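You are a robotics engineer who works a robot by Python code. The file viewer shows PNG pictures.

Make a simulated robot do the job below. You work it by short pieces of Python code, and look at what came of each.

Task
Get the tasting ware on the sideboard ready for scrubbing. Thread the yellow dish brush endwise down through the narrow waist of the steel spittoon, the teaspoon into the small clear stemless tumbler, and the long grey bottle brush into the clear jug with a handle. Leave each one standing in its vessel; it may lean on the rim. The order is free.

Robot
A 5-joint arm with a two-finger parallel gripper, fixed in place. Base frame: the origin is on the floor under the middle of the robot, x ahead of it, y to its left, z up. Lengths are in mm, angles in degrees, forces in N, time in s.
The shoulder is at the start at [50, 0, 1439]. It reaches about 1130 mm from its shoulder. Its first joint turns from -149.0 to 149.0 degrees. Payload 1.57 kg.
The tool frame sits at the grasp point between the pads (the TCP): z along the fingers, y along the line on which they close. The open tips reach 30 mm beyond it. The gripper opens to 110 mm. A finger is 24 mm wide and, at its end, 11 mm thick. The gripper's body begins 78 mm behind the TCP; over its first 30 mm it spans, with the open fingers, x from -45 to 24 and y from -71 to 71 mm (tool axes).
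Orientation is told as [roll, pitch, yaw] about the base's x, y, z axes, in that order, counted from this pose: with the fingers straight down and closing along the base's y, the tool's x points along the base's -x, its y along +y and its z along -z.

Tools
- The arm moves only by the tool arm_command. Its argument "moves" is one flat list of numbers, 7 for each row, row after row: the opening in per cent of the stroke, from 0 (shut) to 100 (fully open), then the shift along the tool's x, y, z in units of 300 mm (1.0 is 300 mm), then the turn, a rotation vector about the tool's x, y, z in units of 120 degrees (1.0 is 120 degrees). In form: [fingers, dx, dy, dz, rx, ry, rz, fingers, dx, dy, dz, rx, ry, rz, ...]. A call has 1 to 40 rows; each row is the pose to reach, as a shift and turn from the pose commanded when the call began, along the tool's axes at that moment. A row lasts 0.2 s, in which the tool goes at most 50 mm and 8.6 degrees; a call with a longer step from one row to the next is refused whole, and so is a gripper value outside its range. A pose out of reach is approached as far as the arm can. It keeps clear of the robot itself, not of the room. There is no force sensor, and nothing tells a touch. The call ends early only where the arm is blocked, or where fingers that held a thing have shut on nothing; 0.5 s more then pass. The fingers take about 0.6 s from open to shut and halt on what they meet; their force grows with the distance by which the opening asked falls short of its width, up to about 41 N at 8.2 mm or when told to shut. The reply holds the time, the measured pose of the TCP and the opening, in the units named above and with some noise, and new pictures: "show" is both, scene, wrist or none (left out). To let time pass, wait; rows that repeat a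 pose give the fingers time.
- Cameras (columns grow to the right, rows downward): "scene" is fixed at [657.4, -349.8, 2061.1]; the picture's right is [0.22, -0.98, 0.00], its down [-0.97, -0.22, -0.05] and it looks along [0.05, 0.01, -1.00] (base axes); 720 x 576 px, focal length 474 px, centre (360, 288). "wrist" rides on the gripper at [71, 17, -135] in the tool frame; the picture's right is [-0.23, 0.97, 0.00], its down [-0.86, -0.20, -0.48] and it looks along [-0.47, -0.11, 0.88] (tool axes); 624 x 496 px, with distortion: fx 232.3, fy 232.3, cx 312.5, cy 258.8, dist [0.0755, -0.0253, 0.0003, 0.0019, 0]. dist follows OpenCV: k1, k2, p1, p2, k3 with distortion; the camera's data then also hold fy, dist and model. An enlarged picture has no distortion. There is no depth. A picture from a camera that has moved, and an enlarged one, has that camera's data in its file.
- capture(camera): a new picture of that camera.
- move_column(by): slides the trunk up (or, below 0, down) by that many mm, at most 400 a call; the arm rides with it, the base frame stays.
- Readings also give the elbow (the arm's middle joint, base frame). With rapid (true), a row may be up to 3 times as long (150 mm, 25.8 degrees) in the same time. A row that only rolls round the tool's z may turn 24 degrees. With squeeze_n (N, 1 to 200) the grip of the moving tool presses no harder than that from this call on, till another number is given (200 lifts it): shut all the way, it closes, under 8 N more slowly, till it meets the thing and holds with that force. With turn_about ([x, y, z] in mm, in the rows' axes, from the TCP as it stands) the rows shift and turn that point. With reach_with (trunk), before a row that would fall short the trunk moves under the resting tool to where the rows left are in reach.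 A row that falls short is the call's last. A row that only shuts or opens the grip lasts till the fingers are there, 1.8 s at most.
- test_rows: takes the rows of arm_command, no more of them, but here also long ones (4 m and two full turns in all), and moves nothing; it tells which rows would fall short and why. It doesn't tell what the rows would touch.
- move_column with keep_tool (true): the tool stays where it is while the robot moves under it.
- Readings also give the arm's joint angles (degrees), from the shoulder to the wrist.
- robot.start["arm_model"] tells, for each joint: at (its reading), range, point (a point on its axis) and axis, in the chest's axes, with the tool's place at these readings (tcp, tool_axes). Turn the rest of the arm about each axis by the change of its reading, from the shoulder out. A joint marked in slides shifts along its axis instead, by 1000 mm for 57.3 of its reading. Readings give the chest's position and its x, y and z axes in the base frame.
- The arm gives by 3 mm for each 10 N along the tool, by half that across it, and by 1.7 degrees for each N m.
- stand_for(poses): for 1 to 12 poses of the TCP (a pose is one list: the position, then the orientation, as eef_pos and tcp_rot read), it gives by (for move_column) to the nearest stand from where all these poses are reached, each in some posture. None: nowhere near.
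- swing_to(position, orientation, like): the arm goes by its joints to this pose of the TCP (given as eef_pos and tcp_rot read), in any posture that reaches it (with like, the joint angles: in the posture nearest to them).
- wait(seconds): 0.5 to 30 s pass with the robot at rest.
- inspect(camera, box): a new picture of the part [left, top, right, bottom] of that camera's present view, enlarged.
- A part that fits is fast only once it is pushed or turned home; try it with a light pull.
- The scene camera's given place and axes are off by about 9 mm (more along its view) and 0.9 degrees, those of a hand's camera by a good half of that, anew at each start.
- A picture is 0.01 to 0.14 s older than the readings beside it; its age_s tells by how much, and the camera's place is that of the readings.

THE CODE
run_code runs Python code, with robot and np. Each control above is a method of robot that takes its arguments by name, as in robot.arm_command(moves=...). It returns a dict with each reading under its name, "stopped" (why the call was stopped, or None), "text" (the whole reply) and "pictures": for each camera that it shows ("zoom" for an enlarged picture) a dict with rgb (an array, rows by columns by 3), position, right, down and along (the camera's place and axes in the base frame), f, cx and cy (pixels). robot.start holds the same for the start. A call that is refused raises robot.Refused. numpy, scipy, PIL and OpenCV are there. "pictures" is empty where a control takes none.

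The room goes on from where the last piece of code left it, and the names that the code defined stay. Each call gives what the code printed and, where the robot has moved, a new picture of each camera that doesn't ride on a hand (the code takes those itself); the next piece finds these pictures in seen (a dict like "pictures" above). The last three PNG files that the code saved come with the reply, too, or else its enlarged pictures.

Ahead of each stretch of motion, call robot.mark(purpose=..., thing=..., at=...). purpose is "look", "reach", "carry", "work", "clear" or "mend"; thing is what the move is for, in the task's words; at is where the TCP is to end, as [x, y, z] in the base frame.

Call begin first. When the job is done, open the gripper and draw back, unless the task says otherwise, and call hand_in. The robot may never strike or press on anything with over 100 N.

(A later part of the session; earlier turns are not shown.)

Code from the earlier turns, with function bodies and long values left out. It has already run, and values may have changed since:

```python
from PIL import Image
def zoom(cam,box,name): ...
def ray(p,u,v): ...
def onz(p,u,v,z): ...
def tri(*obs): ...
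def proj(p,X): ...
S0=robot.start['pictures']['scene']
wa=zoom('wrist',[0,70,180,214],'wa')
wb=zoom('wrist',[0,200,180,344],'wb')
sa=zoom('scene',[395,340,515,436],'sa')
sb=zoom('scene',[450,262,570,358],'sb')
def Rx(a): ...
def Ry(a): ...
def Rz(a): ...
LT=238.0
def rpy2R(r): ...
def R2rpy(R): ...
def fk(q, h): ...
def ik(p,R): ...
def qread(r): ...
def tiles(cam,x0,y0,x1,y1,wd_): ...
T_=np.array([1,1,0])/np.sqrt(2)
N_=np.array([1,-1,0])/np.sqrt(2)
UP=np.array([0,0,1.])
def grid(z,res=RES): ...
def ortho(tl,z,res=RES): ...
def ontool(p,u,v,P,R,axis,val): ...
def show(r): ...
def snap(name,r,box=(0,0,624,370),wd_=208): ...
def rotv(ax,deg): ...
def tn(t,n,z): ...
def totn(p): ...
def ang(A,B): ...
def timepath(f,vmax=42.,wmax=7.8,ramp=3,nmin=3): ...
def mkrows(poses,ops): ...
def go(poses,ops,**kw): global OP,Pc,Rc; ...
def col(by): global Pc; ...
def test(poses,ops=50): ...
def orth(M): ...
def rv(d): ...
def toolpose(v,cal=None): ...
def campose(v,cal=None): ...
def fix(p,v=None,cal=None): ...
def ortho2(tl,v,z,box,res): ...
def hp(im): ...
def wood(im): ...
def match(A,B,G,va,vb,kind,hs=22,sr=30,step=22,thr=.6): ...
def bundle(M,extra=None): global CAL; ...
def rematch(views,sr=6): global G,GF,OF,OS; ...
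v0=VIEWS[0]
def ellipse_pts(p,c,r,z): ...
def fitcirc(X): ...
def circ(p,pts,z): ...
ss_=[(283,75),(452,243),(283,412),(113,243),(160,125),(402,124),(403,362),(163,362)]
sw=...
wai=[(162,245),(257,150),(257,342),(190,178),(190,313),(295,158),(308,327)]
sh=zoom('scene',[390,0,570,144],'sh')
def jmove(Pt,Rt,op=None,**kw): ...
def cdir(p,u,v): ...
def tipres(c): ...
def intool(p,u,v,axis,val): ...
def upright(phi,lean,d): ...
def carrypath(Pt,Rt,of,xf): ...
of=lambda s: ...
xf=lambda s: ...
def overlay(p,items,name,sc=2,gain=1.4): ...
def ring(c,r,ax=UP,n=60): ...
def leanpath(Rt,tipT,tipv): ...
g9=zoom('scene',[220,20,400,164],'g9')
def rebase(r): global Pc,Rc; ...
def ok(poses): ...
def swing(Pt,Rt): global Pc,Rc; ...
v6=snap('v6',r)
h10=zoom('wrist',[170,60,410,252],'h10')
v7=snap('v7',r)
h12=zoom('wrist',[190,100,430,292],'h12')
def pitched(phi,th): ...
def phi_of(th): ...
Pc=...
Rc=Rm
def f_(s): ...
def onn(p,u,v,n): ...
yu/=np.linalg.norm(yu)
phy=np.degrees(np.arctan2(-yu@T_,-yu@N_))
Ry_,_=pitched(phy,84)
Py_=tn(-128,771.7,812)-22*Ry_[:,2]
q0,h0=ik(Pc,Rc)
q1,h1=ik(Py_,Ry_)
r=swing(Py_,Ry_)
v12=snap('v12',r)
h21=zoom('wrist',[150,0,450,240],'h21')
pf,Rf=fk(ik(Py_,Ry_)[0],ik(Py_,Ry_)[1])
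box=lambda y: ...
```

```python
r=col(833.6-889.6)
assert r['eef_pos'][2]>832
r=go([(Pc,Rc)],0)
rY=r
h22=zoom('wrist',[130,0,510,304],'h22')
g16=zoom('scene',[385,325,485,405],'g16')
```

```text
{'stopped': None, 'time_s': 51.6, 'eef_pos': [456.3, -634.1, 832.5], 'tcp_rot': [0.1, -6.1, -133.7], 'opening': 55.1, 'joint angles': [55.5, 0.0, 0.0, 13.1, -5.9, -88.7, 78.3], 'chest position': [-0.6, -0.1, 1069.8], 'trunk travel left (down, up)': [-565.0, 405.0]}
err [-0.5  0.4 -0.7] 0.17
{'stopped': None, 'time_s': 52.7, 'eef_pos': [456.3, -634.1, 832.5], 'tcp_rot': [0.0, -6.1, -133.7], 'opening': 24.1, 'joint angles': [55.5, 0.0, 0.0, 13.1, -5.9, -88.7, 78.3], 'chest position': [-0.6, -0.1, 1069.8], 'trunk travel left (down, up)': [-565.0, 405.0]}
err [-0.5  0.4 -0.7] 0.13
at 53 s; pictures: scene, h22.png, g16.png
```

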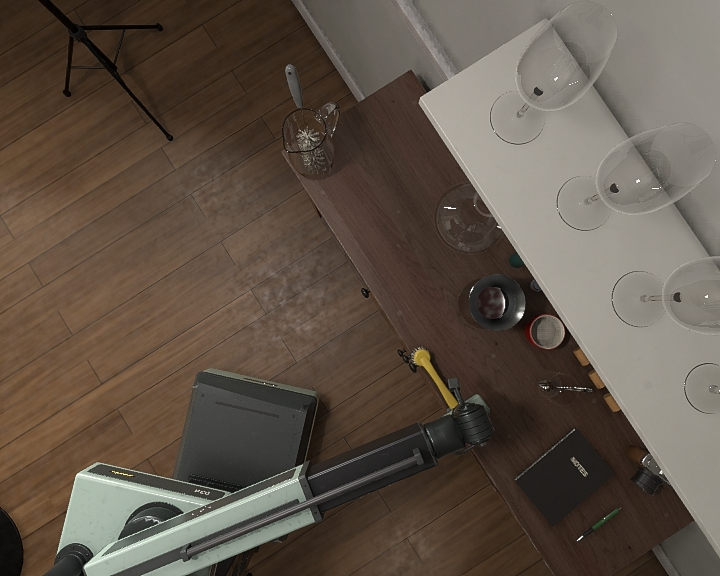

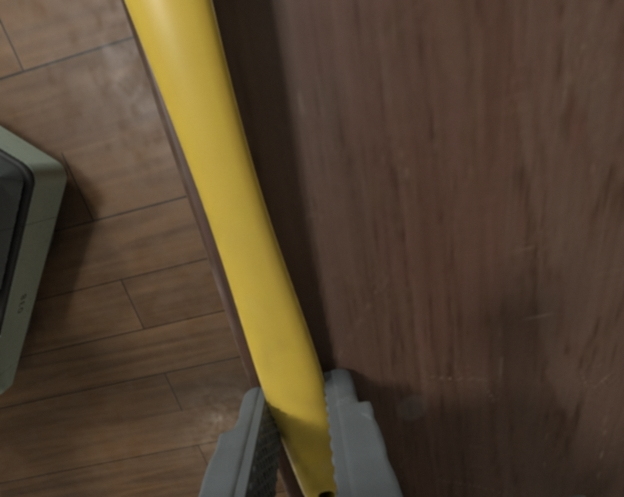

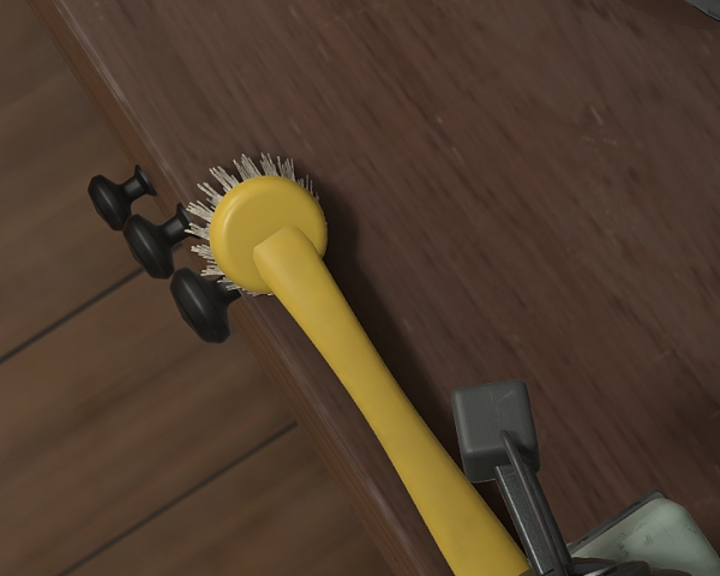

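```python
SPT=tn(65,978.2,0)
PY=np.array(rY['eef_pos']); PY[2]=832.9; RY=rpy2R(rY['tcp_rot'])
dc=onz(fix(g16),268,235,828); print(totn(dc),totn(onz(fix(sa),164,104,828)))
hc=dc*[1,1,0]
HEAD=np.vstack([ring(hc+801*UP,27.5,n=24),ring(hc+827*UP,21.5,n=24),[hc+836*UP-10*yu+9*N_,hc+836*UP-10*yu-9*N_,hc+836*UP-40*yu,hc+828*UP-90*yu]])
HEAD=(HEAD-PY)@RY
Y_tip=RY.T@(hc+27*yu+809*UP-PY); Y_g=np.array([0,0,24.]); Y_dir=(Y_tip-Y_g)/np.linalg.norm(Y_tip-Y_g); print(Y_tip,Y_dir*100)
Rt,f=pitched(-45,6); Pt=SPT+804*UP-Rt@Y_tip
robot.mark(purpose='carry',thing='yellow dish brush into the steel spittoon',at=Pt.round().tolist())
r=col(50)
h23=zoom('wrist',[130,0,510,304],'h23')
g17=zoom('scene',[385,325,485,405],'g17')
print('max radius upright',np.linalg.norm((Pt+HEAD@Rt.T-SPT)[:,:2],axis=1).max())
q0,h0=ik(Pc,Rc); q1,h1=ik(Pt,Rt); print(q0,q1,h0,h1)
def spitclear(P,R):
    X=P+HEAD@R.T; rr=np.linalg.norm((X-SPT)[:,:2],axis=1); return np.hypot(np.clip(rr-70,0,None),np.clip(X[:,2]-950,0,None)).min()
for s in np.linspace(0,1,17):
    P,R=fk(q0+(q1-q0)*s,1235); print(totn(P),totn(P+R@Y_tip),round(spitclear(P,R)),totn(P+R@[-65,0,20]),totn(P+R@[-80,0,-110]))
```

```text
[ 33.7 767.9 828. ] [ 34.2 768.6 828. ]
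[188.    0.6   3.9] [ 99.4   0.3 -10.6]
{'stopped': None, 'time_s': 53.7, 'eef_pos': [457.2, -634.6, 884.8], 'tcp_rot': [0.0, -6.1, -133.7], 'opening': 24.1, 'joint angles': [55.5, 0.0, 0.0, 13.1, -6.0, -88.7, 78.3], 'chest position': [-0.4, 1.6, 1121.3], 'trunk travel left (down, up)': [-615.0, 355.0]}
err [ 0.4 -0.1  1.6] 0.13
max radius upright 30.729804464392924
[ 55.5 748.3  -5.9 -88.8  78.4] [ 31.7 807.9 -83.  -58.5  86.3] 1119.882074446771 1016.224131380962
[-125.7  771.7  998.3] [ 60.8 768.3 974.7] 115 [-192.4  773.1  985.2] [-193.7  773.1 1116.1]
[-127.9  783.9 1001.5] [ 55.7 777.1 961.5] 106 [-195.4  787.   994.4] [-185.2  784.4 1124.8]
[-129.1  796.9 1006.5] [ 50.1 786.5 950.5] 97 [-196.9  801.7 1005.4] [-175.5  795.9 1134.4]
[-129.1  810.4 1013.4] [ 44.2 796.7 941.8] 88 [-196.6  817.1 1018.3] [-164.3  807.4 1144.8]
[-127.6  824.5 1022.1] [ 38.4 807.6 935.5] 78 [-194.2  833.  1032.9] [-151.6  819.  1155.9]
[-124.6  839.  1032.4] [ 32.9 819.2 931.6] 68 [-189.7  849.4 1049.1] [-137.4  830.4 1167.5]
[-119.7  853.8 1044.2] [ 28.  831.7 930. ] 57 [-182.8  866.  1066.6] [-121.6  841.6 1179.7]
[-112.8  868.9 1057.4] [ 24.  844.8 930.8] 46 [-173.3  882.8 1085.3] [-104.1  852.4 1192.2]
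[-103.8  884.1 1071.9] [ 21.2 858.6 933.8] 35 [-161.2  899.5 1105. ] [ -85.   862.9 1204.9]
[ -92.6  899.2 1087.4] [ 19.8 873.  939. ] 22 [-146.4  915.9 1125.5] [ -64.2  872.8 1217.8]
[ -79.   914.1 1103.8] [ 20.  887.9 946.2] 11 [-128.7  931.9 1146.6] [ -41.8  882.  1230.7]
[ -62.9  928.6 1121. ] [ 22.1 903.  955.2] 6 [-108.3  947.3 1168. ] [ -17.7  890.4 1243.4]
[ -44.4  942.5 1138.6] [ 26.2 918.4 966. ] 12 [ -85.   961.8 1189.6] [   8.   898.  1255.9]
[ -23.5  955.6 1156.5] [ 32.4 933.7 978.4] 25 [ -59.   975.3 1211.1] [  35.2  904.6 1268.1]
[  -0.2  967.9 1174.5] [ 40.9 949.  992.1] 39 [ -30.3  987.6 1232.2] [  63.8  910.1 1279.7]
[  25.5  979.  1192.5] [  51.8  963.8 1006.9] 54 [   0.9  998.5 1252.8] [  93.8  914.4 1290.8]
[  53.5  988.9 1210.1] [  65.   978.2 1022.8] 71 [  34.6 1007.8 1272.7] [ 124.9  917.5 1301.2]
at 54 s; pictures: scene, h23.png, g17.png
```

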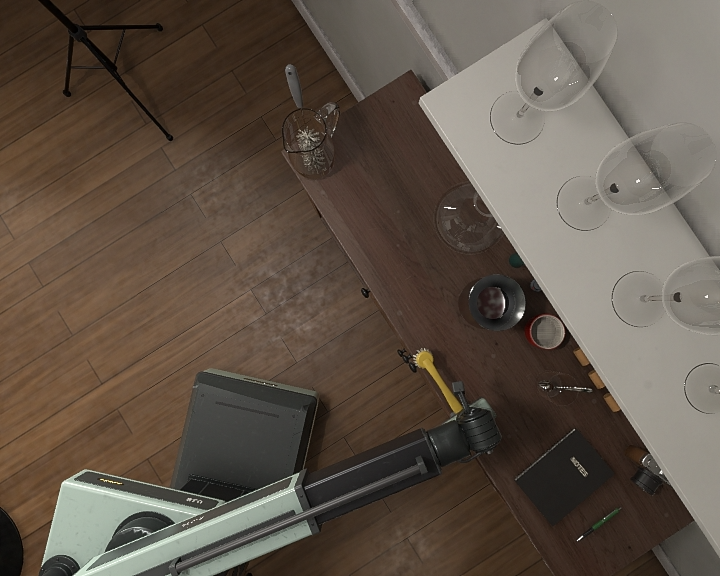

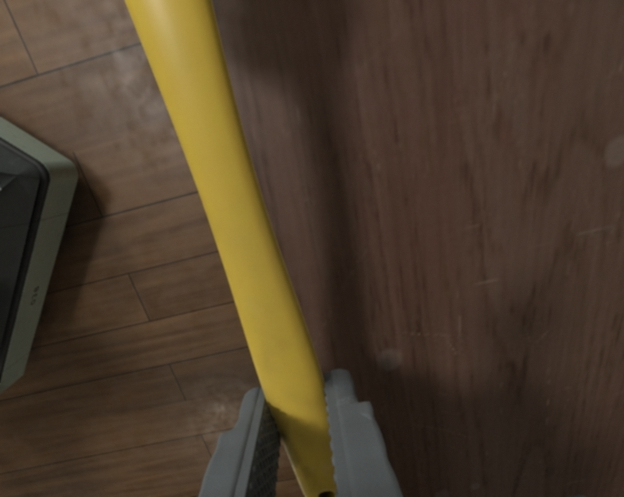

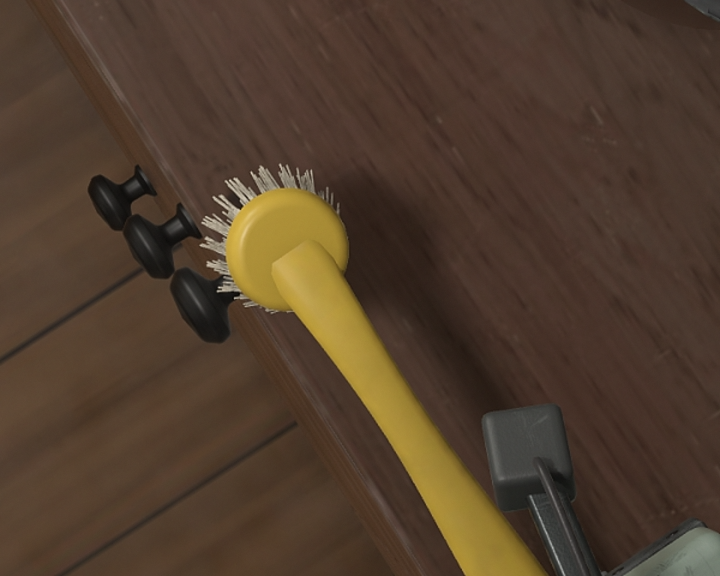

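```python
from scipy.optimize import minimize
Xh=(HEAD@Rt.T); c=minimize(lambda c:np.linalg.norm(Xh[:,:2]-c,axis=1).max(),Xh[:,:2].mean(0),method='Nelder-Mead'); print(c.fun)
Pt=SPT-np.r_[c.x,0]; Pt[2]=806-Xh[:,2].min(); print(totn(Pt),totn(Pt+Rt@Y_tip))
r=col(88)
of=lambda s:np.sin(np.pi/2*min(1,s/.9)); xf=lambda s:s**1.05
poses,u=timepath(carrypath(Pt,Rt,of,xf),vmax=26,wmax=6.5,ramp=4)
for P,R in poses: print(totn(P),totn(P+R@Y_tip),round(spitclear(P,R)),ik(P,R)[0])
test(poses,0)
Rm=Rc.copy()
for ax in (T_,N_):
    s=''
    for a in np.arange(-.8,.81,.1):
        Rc=rotv(ax,a)@Rm; Pk=Pc.copy(); Pc=Pk-LT*Rm[:,2]+LT*Rc[:,2]; s+='#' if ok(poses) else '.'; Pc=Pk
    print(s)
Rc=Rm
```

```text
28.45117557252414
[ 58.  984.5 995.5] [ 69.5 973.8 808.1]
{'stopped': None, 'time_s': 55.3, 'eef_pos': [456.1, -634.6, 972.8], 'tcp_rot': [0.1, -6.2, -133.7], 'opening': 24.1, 'joint angles': [55.4, 0.0, 0.0, 13.1, -6.0, -88.7, 78.4], 'chest position': [0.6, 0.3, 1208.8], 'trunk travel left (down, up)': [-703.0, 267.0]}
err [-0.7 -0.1  1.6] 0.24
[-124.5  773.1  971.8] [ 61.5 768.9 944.3] 113 [ 55.  747.5  -7.  -88.4  78.6]
[-120.7  777.4  974. ] [ 63.2 770.9 935.6] 111 [ 53.7 745.5 -10.2 -87.2  79.3]
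[-114.8  784.3  978.8] [ 64.9 774.2 924.4] 107 [ 51.7 742.7 -15.1 -85.5  80.2]
[-107.6  792.6  986.7] [ 65.3 778.5 914.3] 101 [ 49.4 739.5 -20.8 -83.6  81.2]
[-100.1  801.4  997.2] [ 64.1 783.5 907.2] 96 [ 47.3 736.4 -26.5 -81.7  82.2]
[ -92.3  810.4 1009.8] [ 61.4 789.3 903.5] 89 [ 45.2 733.4 -32.2 -79.8  82.9]
[ -84.3  819.7 1024.3] [ 57.4 796.  903. ] 82 [ 43.3 730.6 -37.9 -77.9  83.5]
[ -75.9  829.3 1040.5] [ 52.5 803.8 905.6] 75 [ 41.5 728.  -43.5 -75.9  84. ]
[ -67.2  839.5 1058. ] [ 46.9 813.  911. ] 66 [ 40.  725.7 -49.  -73.8  84.3]
[ -57.9  850.3 1076.7] [ 40.9 823.7 919. ] 56 [ 38.6 724.  -54.5 -71.5  84.5]
[ -47.8  861.9 1096.3] [ 35.  836.2 929.5] 45 [ 37.4 723.1 -59.9 -69.   84.6]
[ -37.1  874.4 1115.8] [ 29.9 850.5 941.7] 35 [ 36.3 723.6 -65.  -66.5  84.8]
[ -25.6  887.7 1134.4] [ 26.1 866.3 954.9] 28 [ 35.5 725.9 -69.9 -63.9  85. ]
[ -13.1  902.1 1151.4] [ 24.6 883.8 968.1] 25 [ 34.8 730.7 -74.3 -61.4  85.2]
[   0.6  918.  1165.9] [ 26.3 902.9 980.3] 29 [ 34.1 739.  -78.2 -59.3  85.6]
[  15.6  935.5 1176.8] [ 32.3 923.1 989.9] 38 [ 33.5 751.8 -81.1 -57.9  85.9]
[  31.6  953.9 1182.4] [ 43.6 943.  995.1] 43 [ 32.7 769.3 -82.7 -57.6  86.1]
[  45.4  970.  1183. ] [ 56.9 959.3 995.7] 44 [ 32.  787.6 -82.9 -58.2  86.3]
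[  54.7  980.7 1183. ] [ 66.2 970.  995.7] 44 [ 31.5 800.2 -83.  -58.7  86.3]
[  58.   984.5 1183. ] [ 69.5 973.8 995.7] 44 [ 31.3 804.6 -83.  -58.9  86.4]
20 every row is in reach
#################
......##########.
at 55 s; pictures: scene
```

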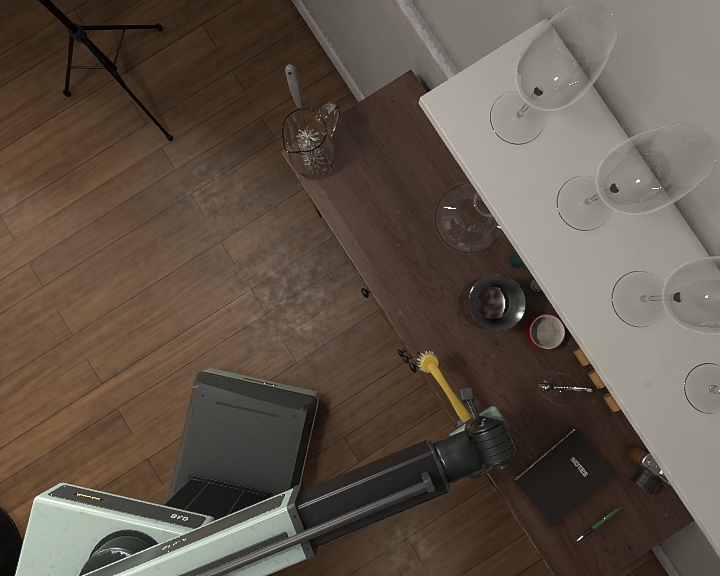

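```python
Rc=rotv(N_,.15)@Rm; Pc=Pc-LT*Rm[:,2]+LT*Rc[:,2]
r=go(poses,0); print(r['text'])
v13=dict(name='v13',P=np.array(r['eef_pos']),R=rpy2R(r['tcp_rot']))
X=v13['P']+HEAD@v13['R'].T
print('max r',np.linalg.norm((X-SPT)[:,:2],axis=1).max(),X[:,2].min())
h24=zoom('wrist',[130,0,510,304],'h24')
g18=zoom('scene',[440,240,590,360],'g18')
overlay(fix(g18),[(ring(SPT+950*UP,65.6),(0,255,0)),(X,(255,0,0))],'a',gain=1.6)
```

```text
{'stopped': None, 'time_s': 59.6, 'eef_pos': [738.3, -655.6, 1183.0], 'tcp_rot': [-0.1, -84.1, -89.9], 'opening': 24.1, 'joint angles': [31.4, 0.0, 0.0, 16.3, -83.1, -58.8, 86.4], 'chest position': [-0.5, -0.3, 1207.5], 'trunk travel left (down, up)': [-703.0, 267.0]}
err [ 1.2 -0.4 -0. ] 0.1
time_s: 59.6
eef_pos: [738.3, -655.6, 1183.0]
tcp_rot: [-0.1, -84.1, -89.9]
opening: 24.1
joint angles: [31.4, 0.0, 0.0, 16.3, -83.1, -58.8, 86.4]
elbow: [653.9, -366.2, 1205.1]
joints allow a turn about the tool's z of: [80.0, -250.0]
trunk travel left (down, up): [-703.0, 267.0]
chest position: [-0.5, -0.3, 1207.5]
chest axes: [[1.0, 0.0, -0.0002], [0.0, 1.0, 0.0], [0.0002, 0.0, 1.0]]
max r 29.73012374752654 993.4938067657698
at 60 s; pictures: scene, h24.png, g18.png, a.png
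```

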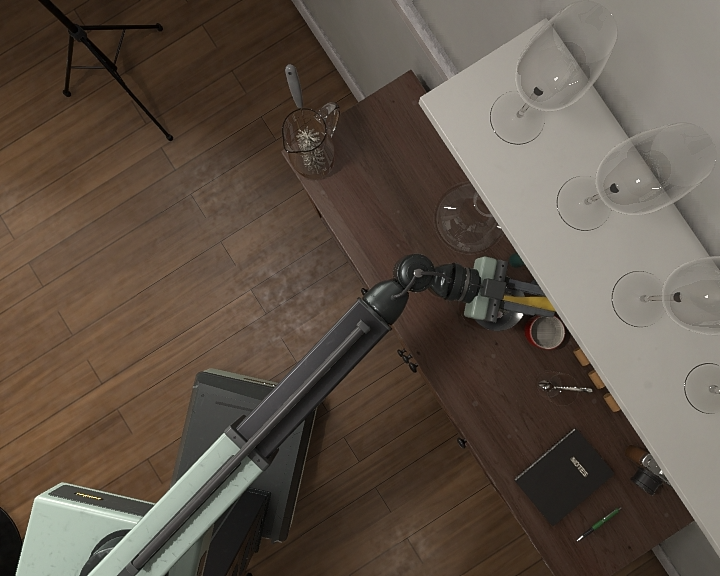

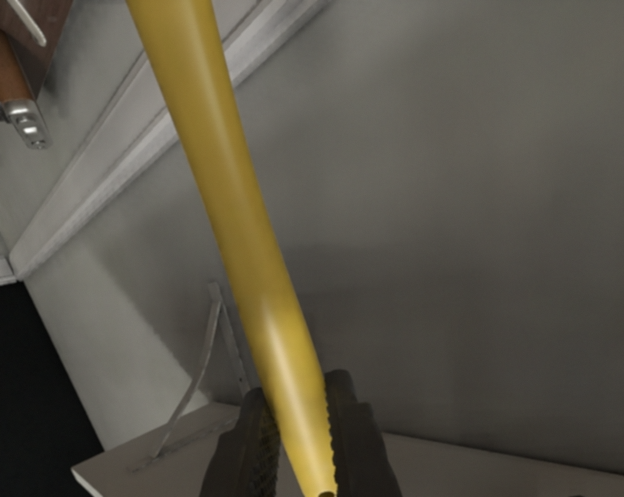

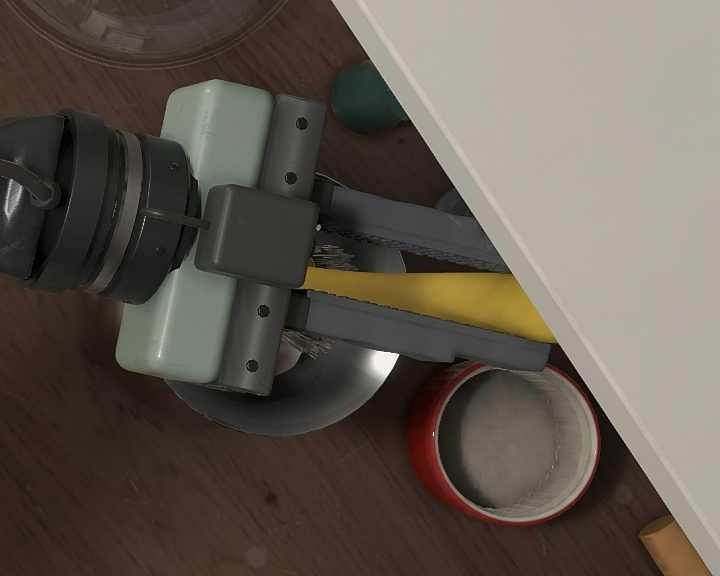

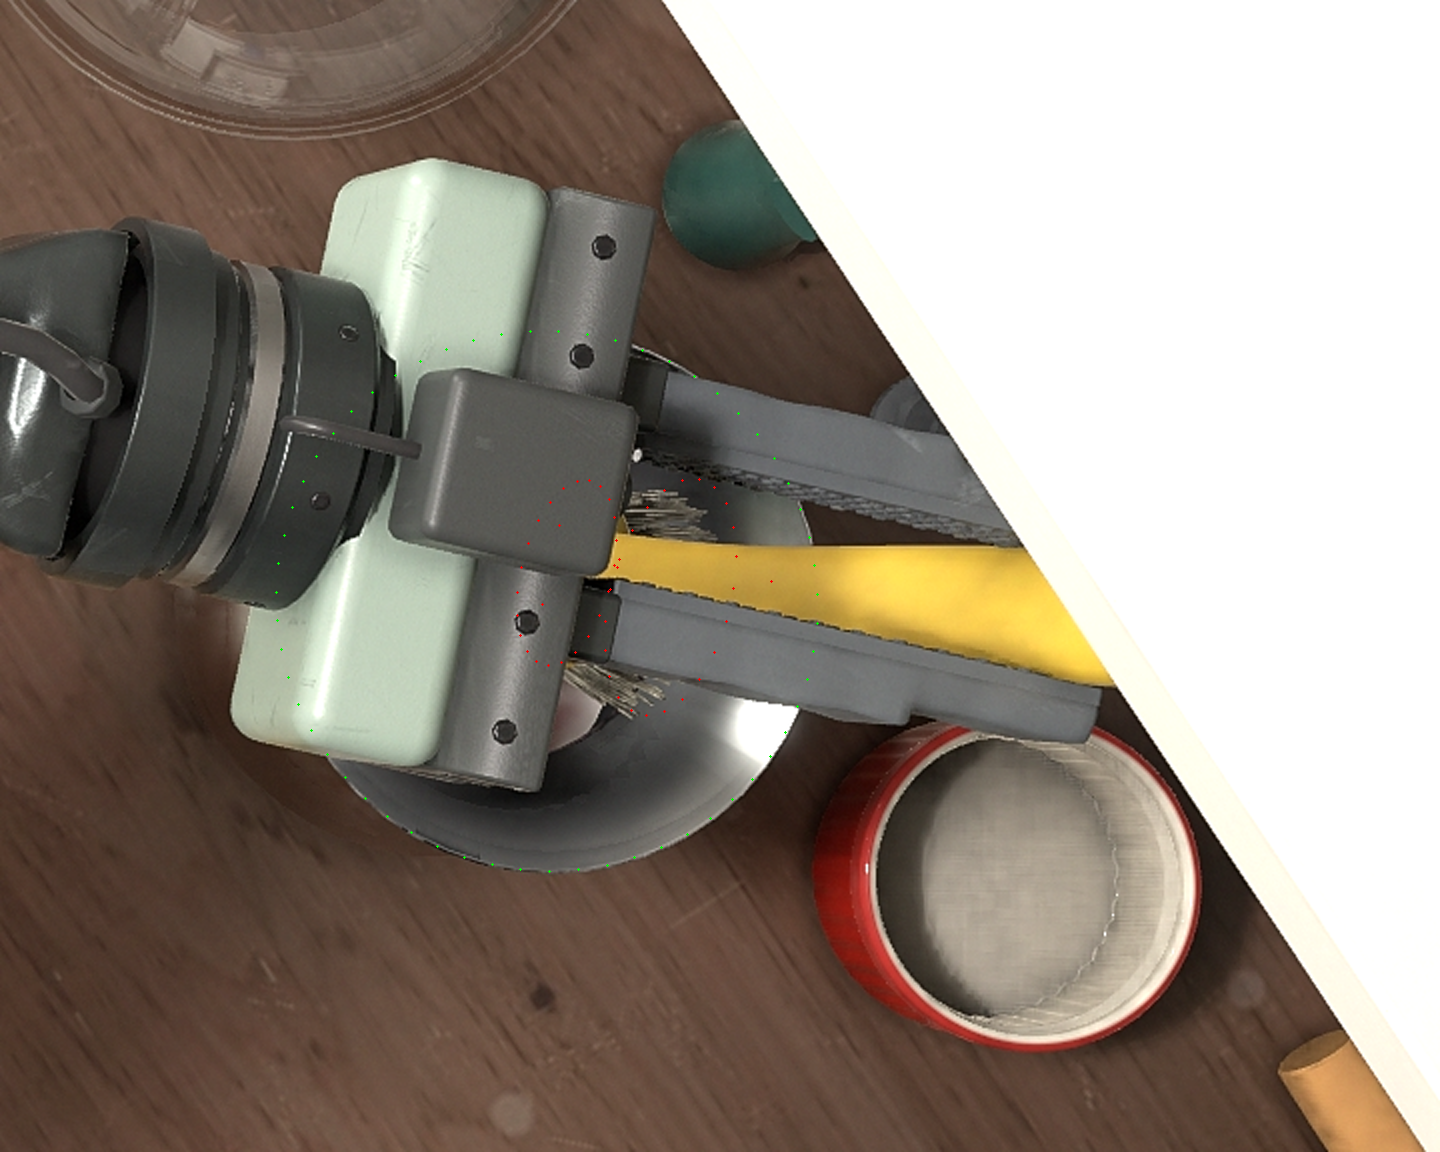

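```python
print([[round(float(np.linalg.norm((onz(fix(sb),*q,z)-SPT)[:2])),1) for q in [(329,250),(296,160),(309,325)]] for z in (802,810)], np.linalg.norm((onz(fix(sb),50,250,801)-SPT)[:2]))
r=col(-187)
v14=dict(name='v14',P=np.array(r['eef_pos']),R=rpy2R(r['tcp_rot']))
X=v14['P']+HEAD@v14['R'].T; print(X[:,2].min())
h25=zoom('wrist',[130,0,510,304],'h25')
g19=zoom('scene',[440,240,590,360],'g19')
overlay(fix(g19),[(ring(SPT+950*UP,65.6),(0,255,0))],'a',gain=1.6)
```

```text
[[62.1, 62.3, 62.4], [59.8, 60.3, 60.4]] 60.43704877936544
{'stopped': None, 'time_s': 62.3, 'eef_pos': [736.6, -655.8, 995.6], 'tcp_rot': [-0.1, -84.0, -89.9], 'opening': 24.1, 'joint angles': [31.4, 0.0, 0.0, 16.3, -83.0, -58.8, 86.4], 'chest position': [0.5, 0.2, 1020.6], 'trunk travel left (down, up)': [-516.0, 454.0]}
err [-0.5 -0.6 -0.4] 0.01
806.1074739229582
at 62 s; pictures: scene, h25.png, g19.png, a.png
```

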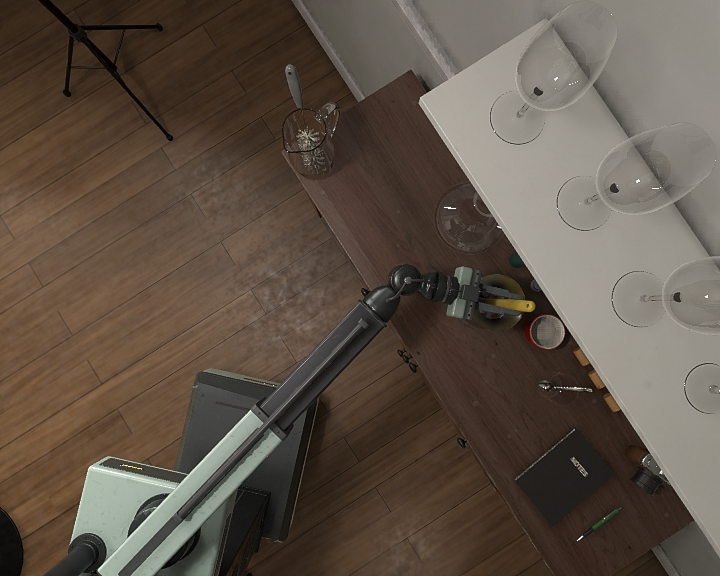

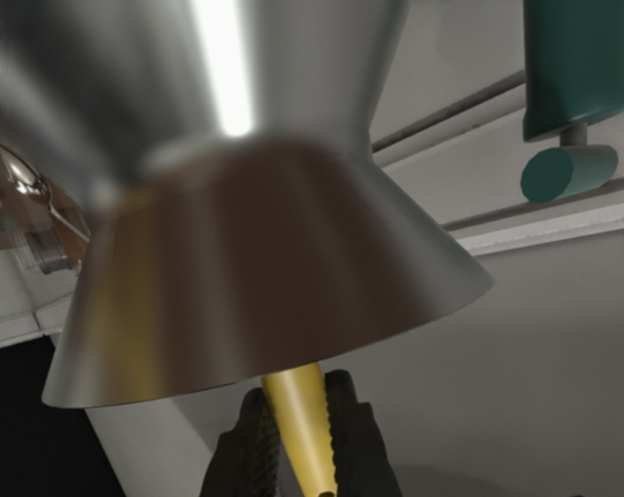

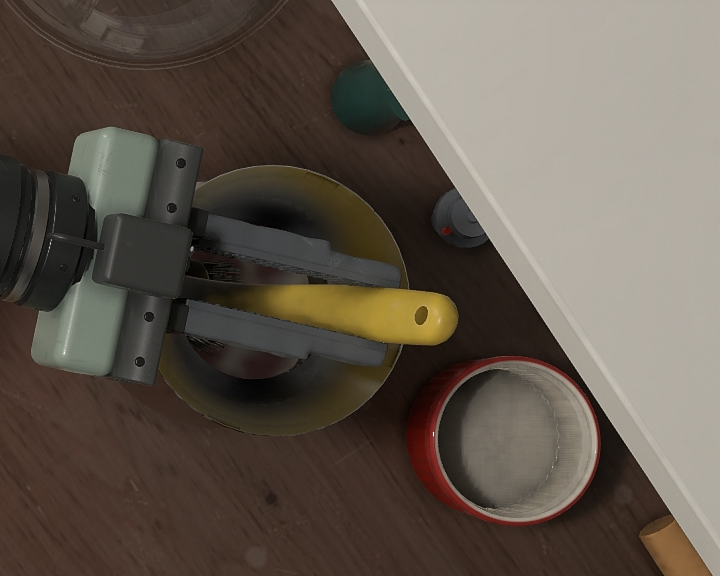

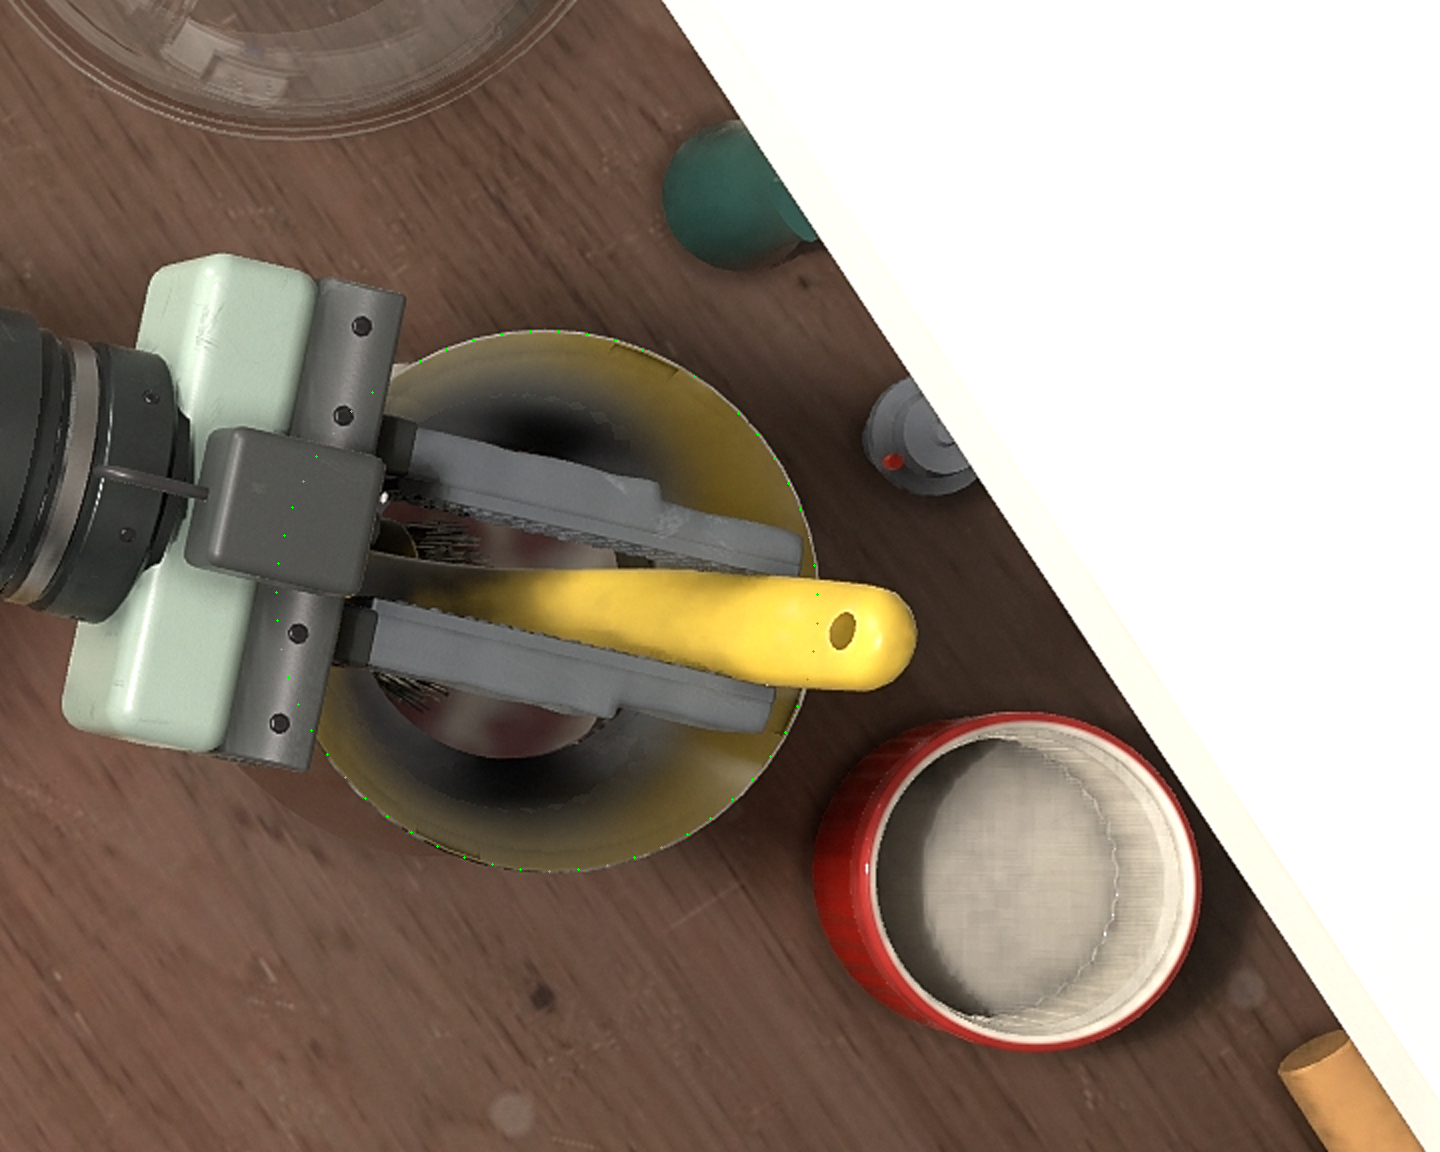

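```python
Pe=Pc-120*f-70*N_
robot.mark(purpose='clear',thing='yellow dish brush',at=Pe.round().tolist())
r=go([(Pc,Rc)],70)
h26=zoom('wrist',[130,40,510,344],'h26')
g20=zoom('scene',[440,240,590,360],'g20')
```

```text
{'stopped': None, 'time_s': 63.4, 'eef_pos': [737.4, -656.9, 995.4], 'tcp_rot': [-0.3, -84.0, -89.6], 'opening': 76.7, 'joint angles': [31.4, 0.0, 0.0, 16.3, -83.0, -58.8, 86.3], 'chest position': [0.5, 0.2, 1020.6], 'trunk travel left (down, up)': [-516.0, 454.0]}
err [ 0.3 -1.7 -0.6] 0.11
at 63 s; pictures: scene, h26.png, g20.png
```

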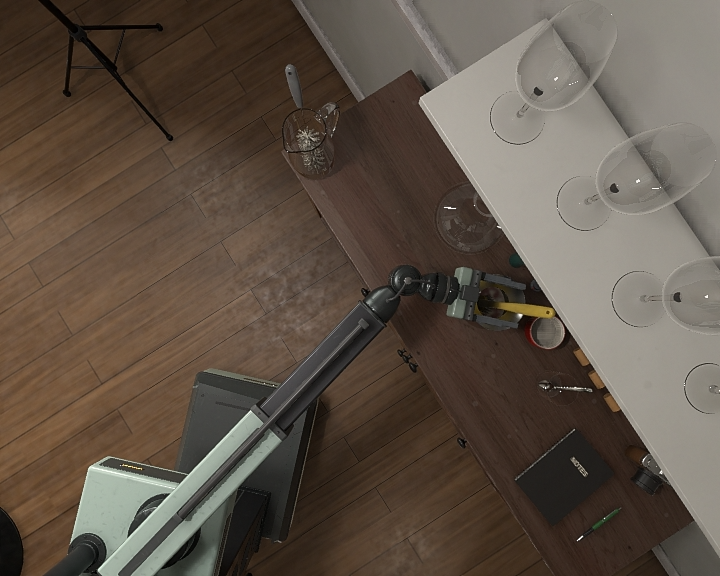

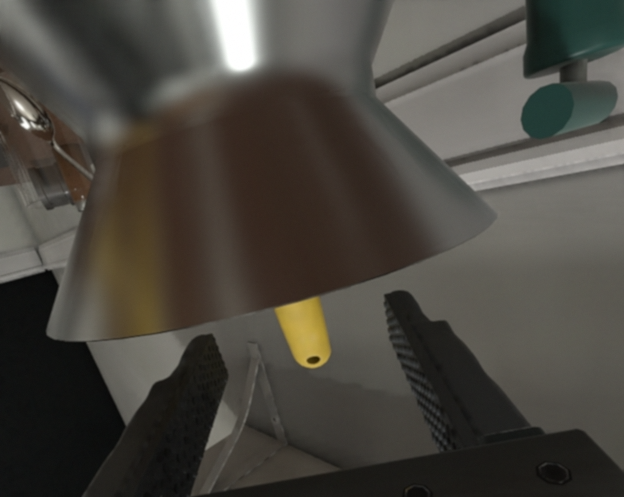

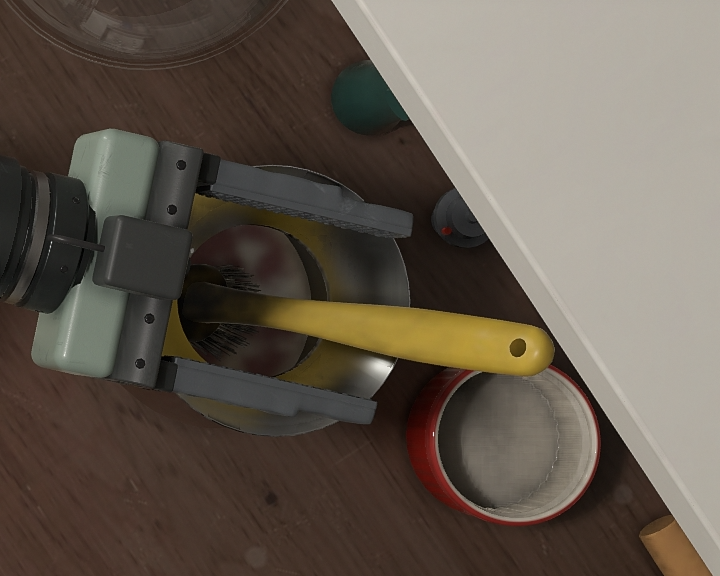

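```python
Pe=Pc-120*f-110*N_
robot.mark(purpose='clear',thing='yellow dish brush',at=Pe.round().tolist())
Ps=Pc.copy();Rk=Rc.copy()
poses,u=timepath(lambda s:(Ps+(Pe-Ps)*s,Rk),vmax=36,ramp=3)
assert ok(poses)
r=go(poses,[70]*3+[100]*(len(poses)-3))
e1=zoom('scene',[230,50,400,186],'e1')
e2=zoom('scene',[440,255,640,415],'e2')
Sn=robot.capture(camera='scene')['pictures']['scene']
Image.fromarray(np.clip(np.abs(Sn['rgb'].astype(int)-S0['rgb'])*4,0,255).astype('u1')).resize((1080,864)).save('diff.png')
```

```text
{'stopped': None, 'time_s': 66.0, 'eef_pos': [658.7, -458.7, 996.6], 'tcp_rot': [-0.4, -84.1, -89.7], 'opening': 109.5, 'joint angles': [20.1, 0.0, 0.0, 7.4, -83.7, -70.0, 87.8], 'chest position': [0.5, 0.2, 1020.6], 'trunk travel left (down, up)': [-516.0, 454.0]}
err [-0.7 -1.3  0.6] 0.15
at 66 s; pictures: scene, e1.png, e2.png, diff.png
```

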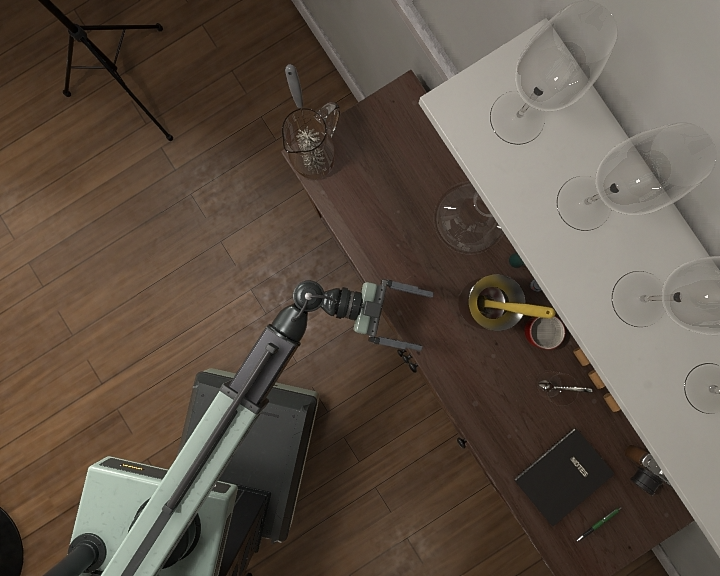

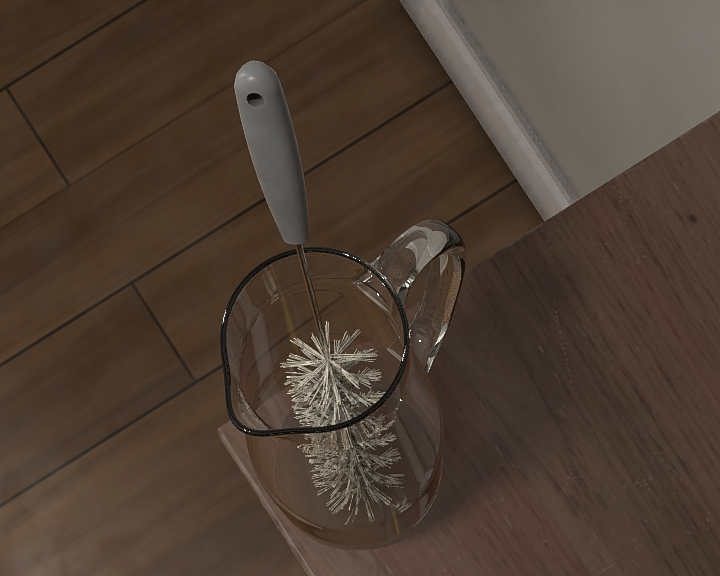

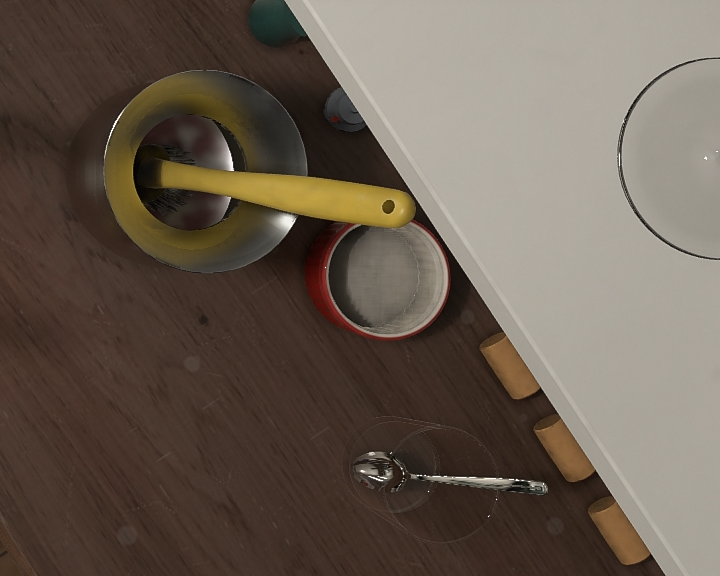

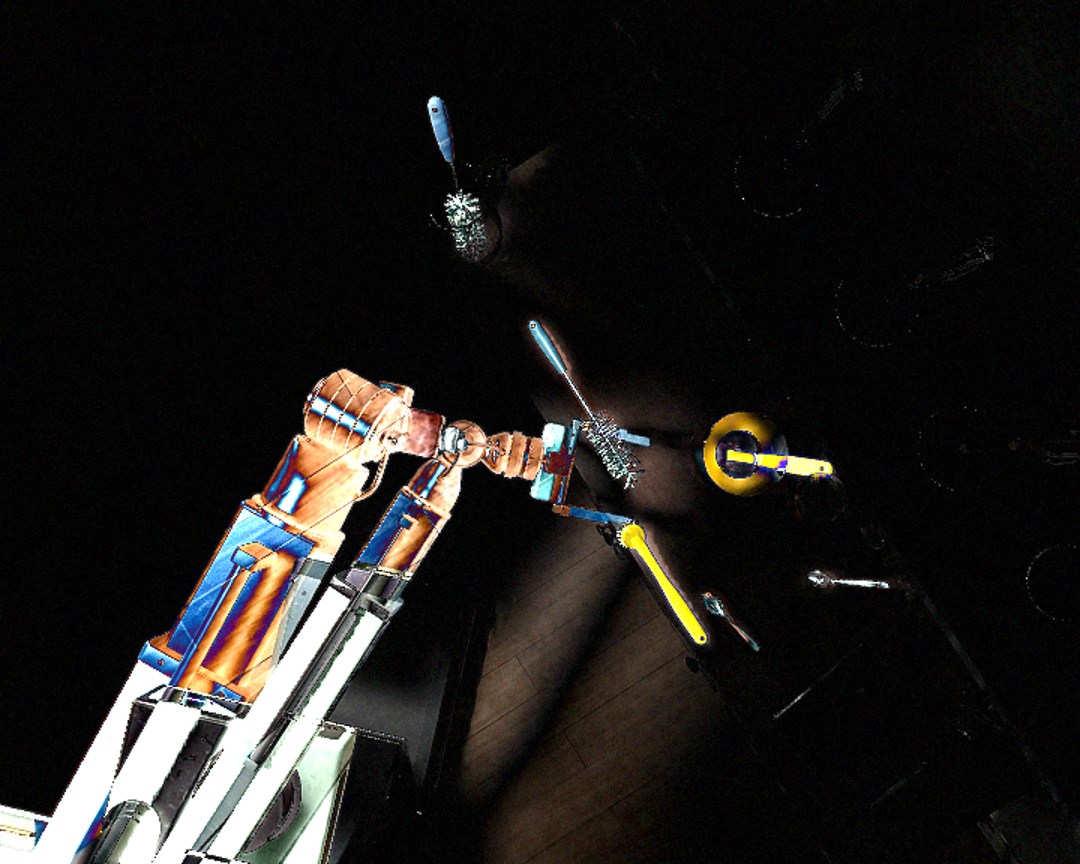

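Request:
hand_in()

```text
Handed in.
```

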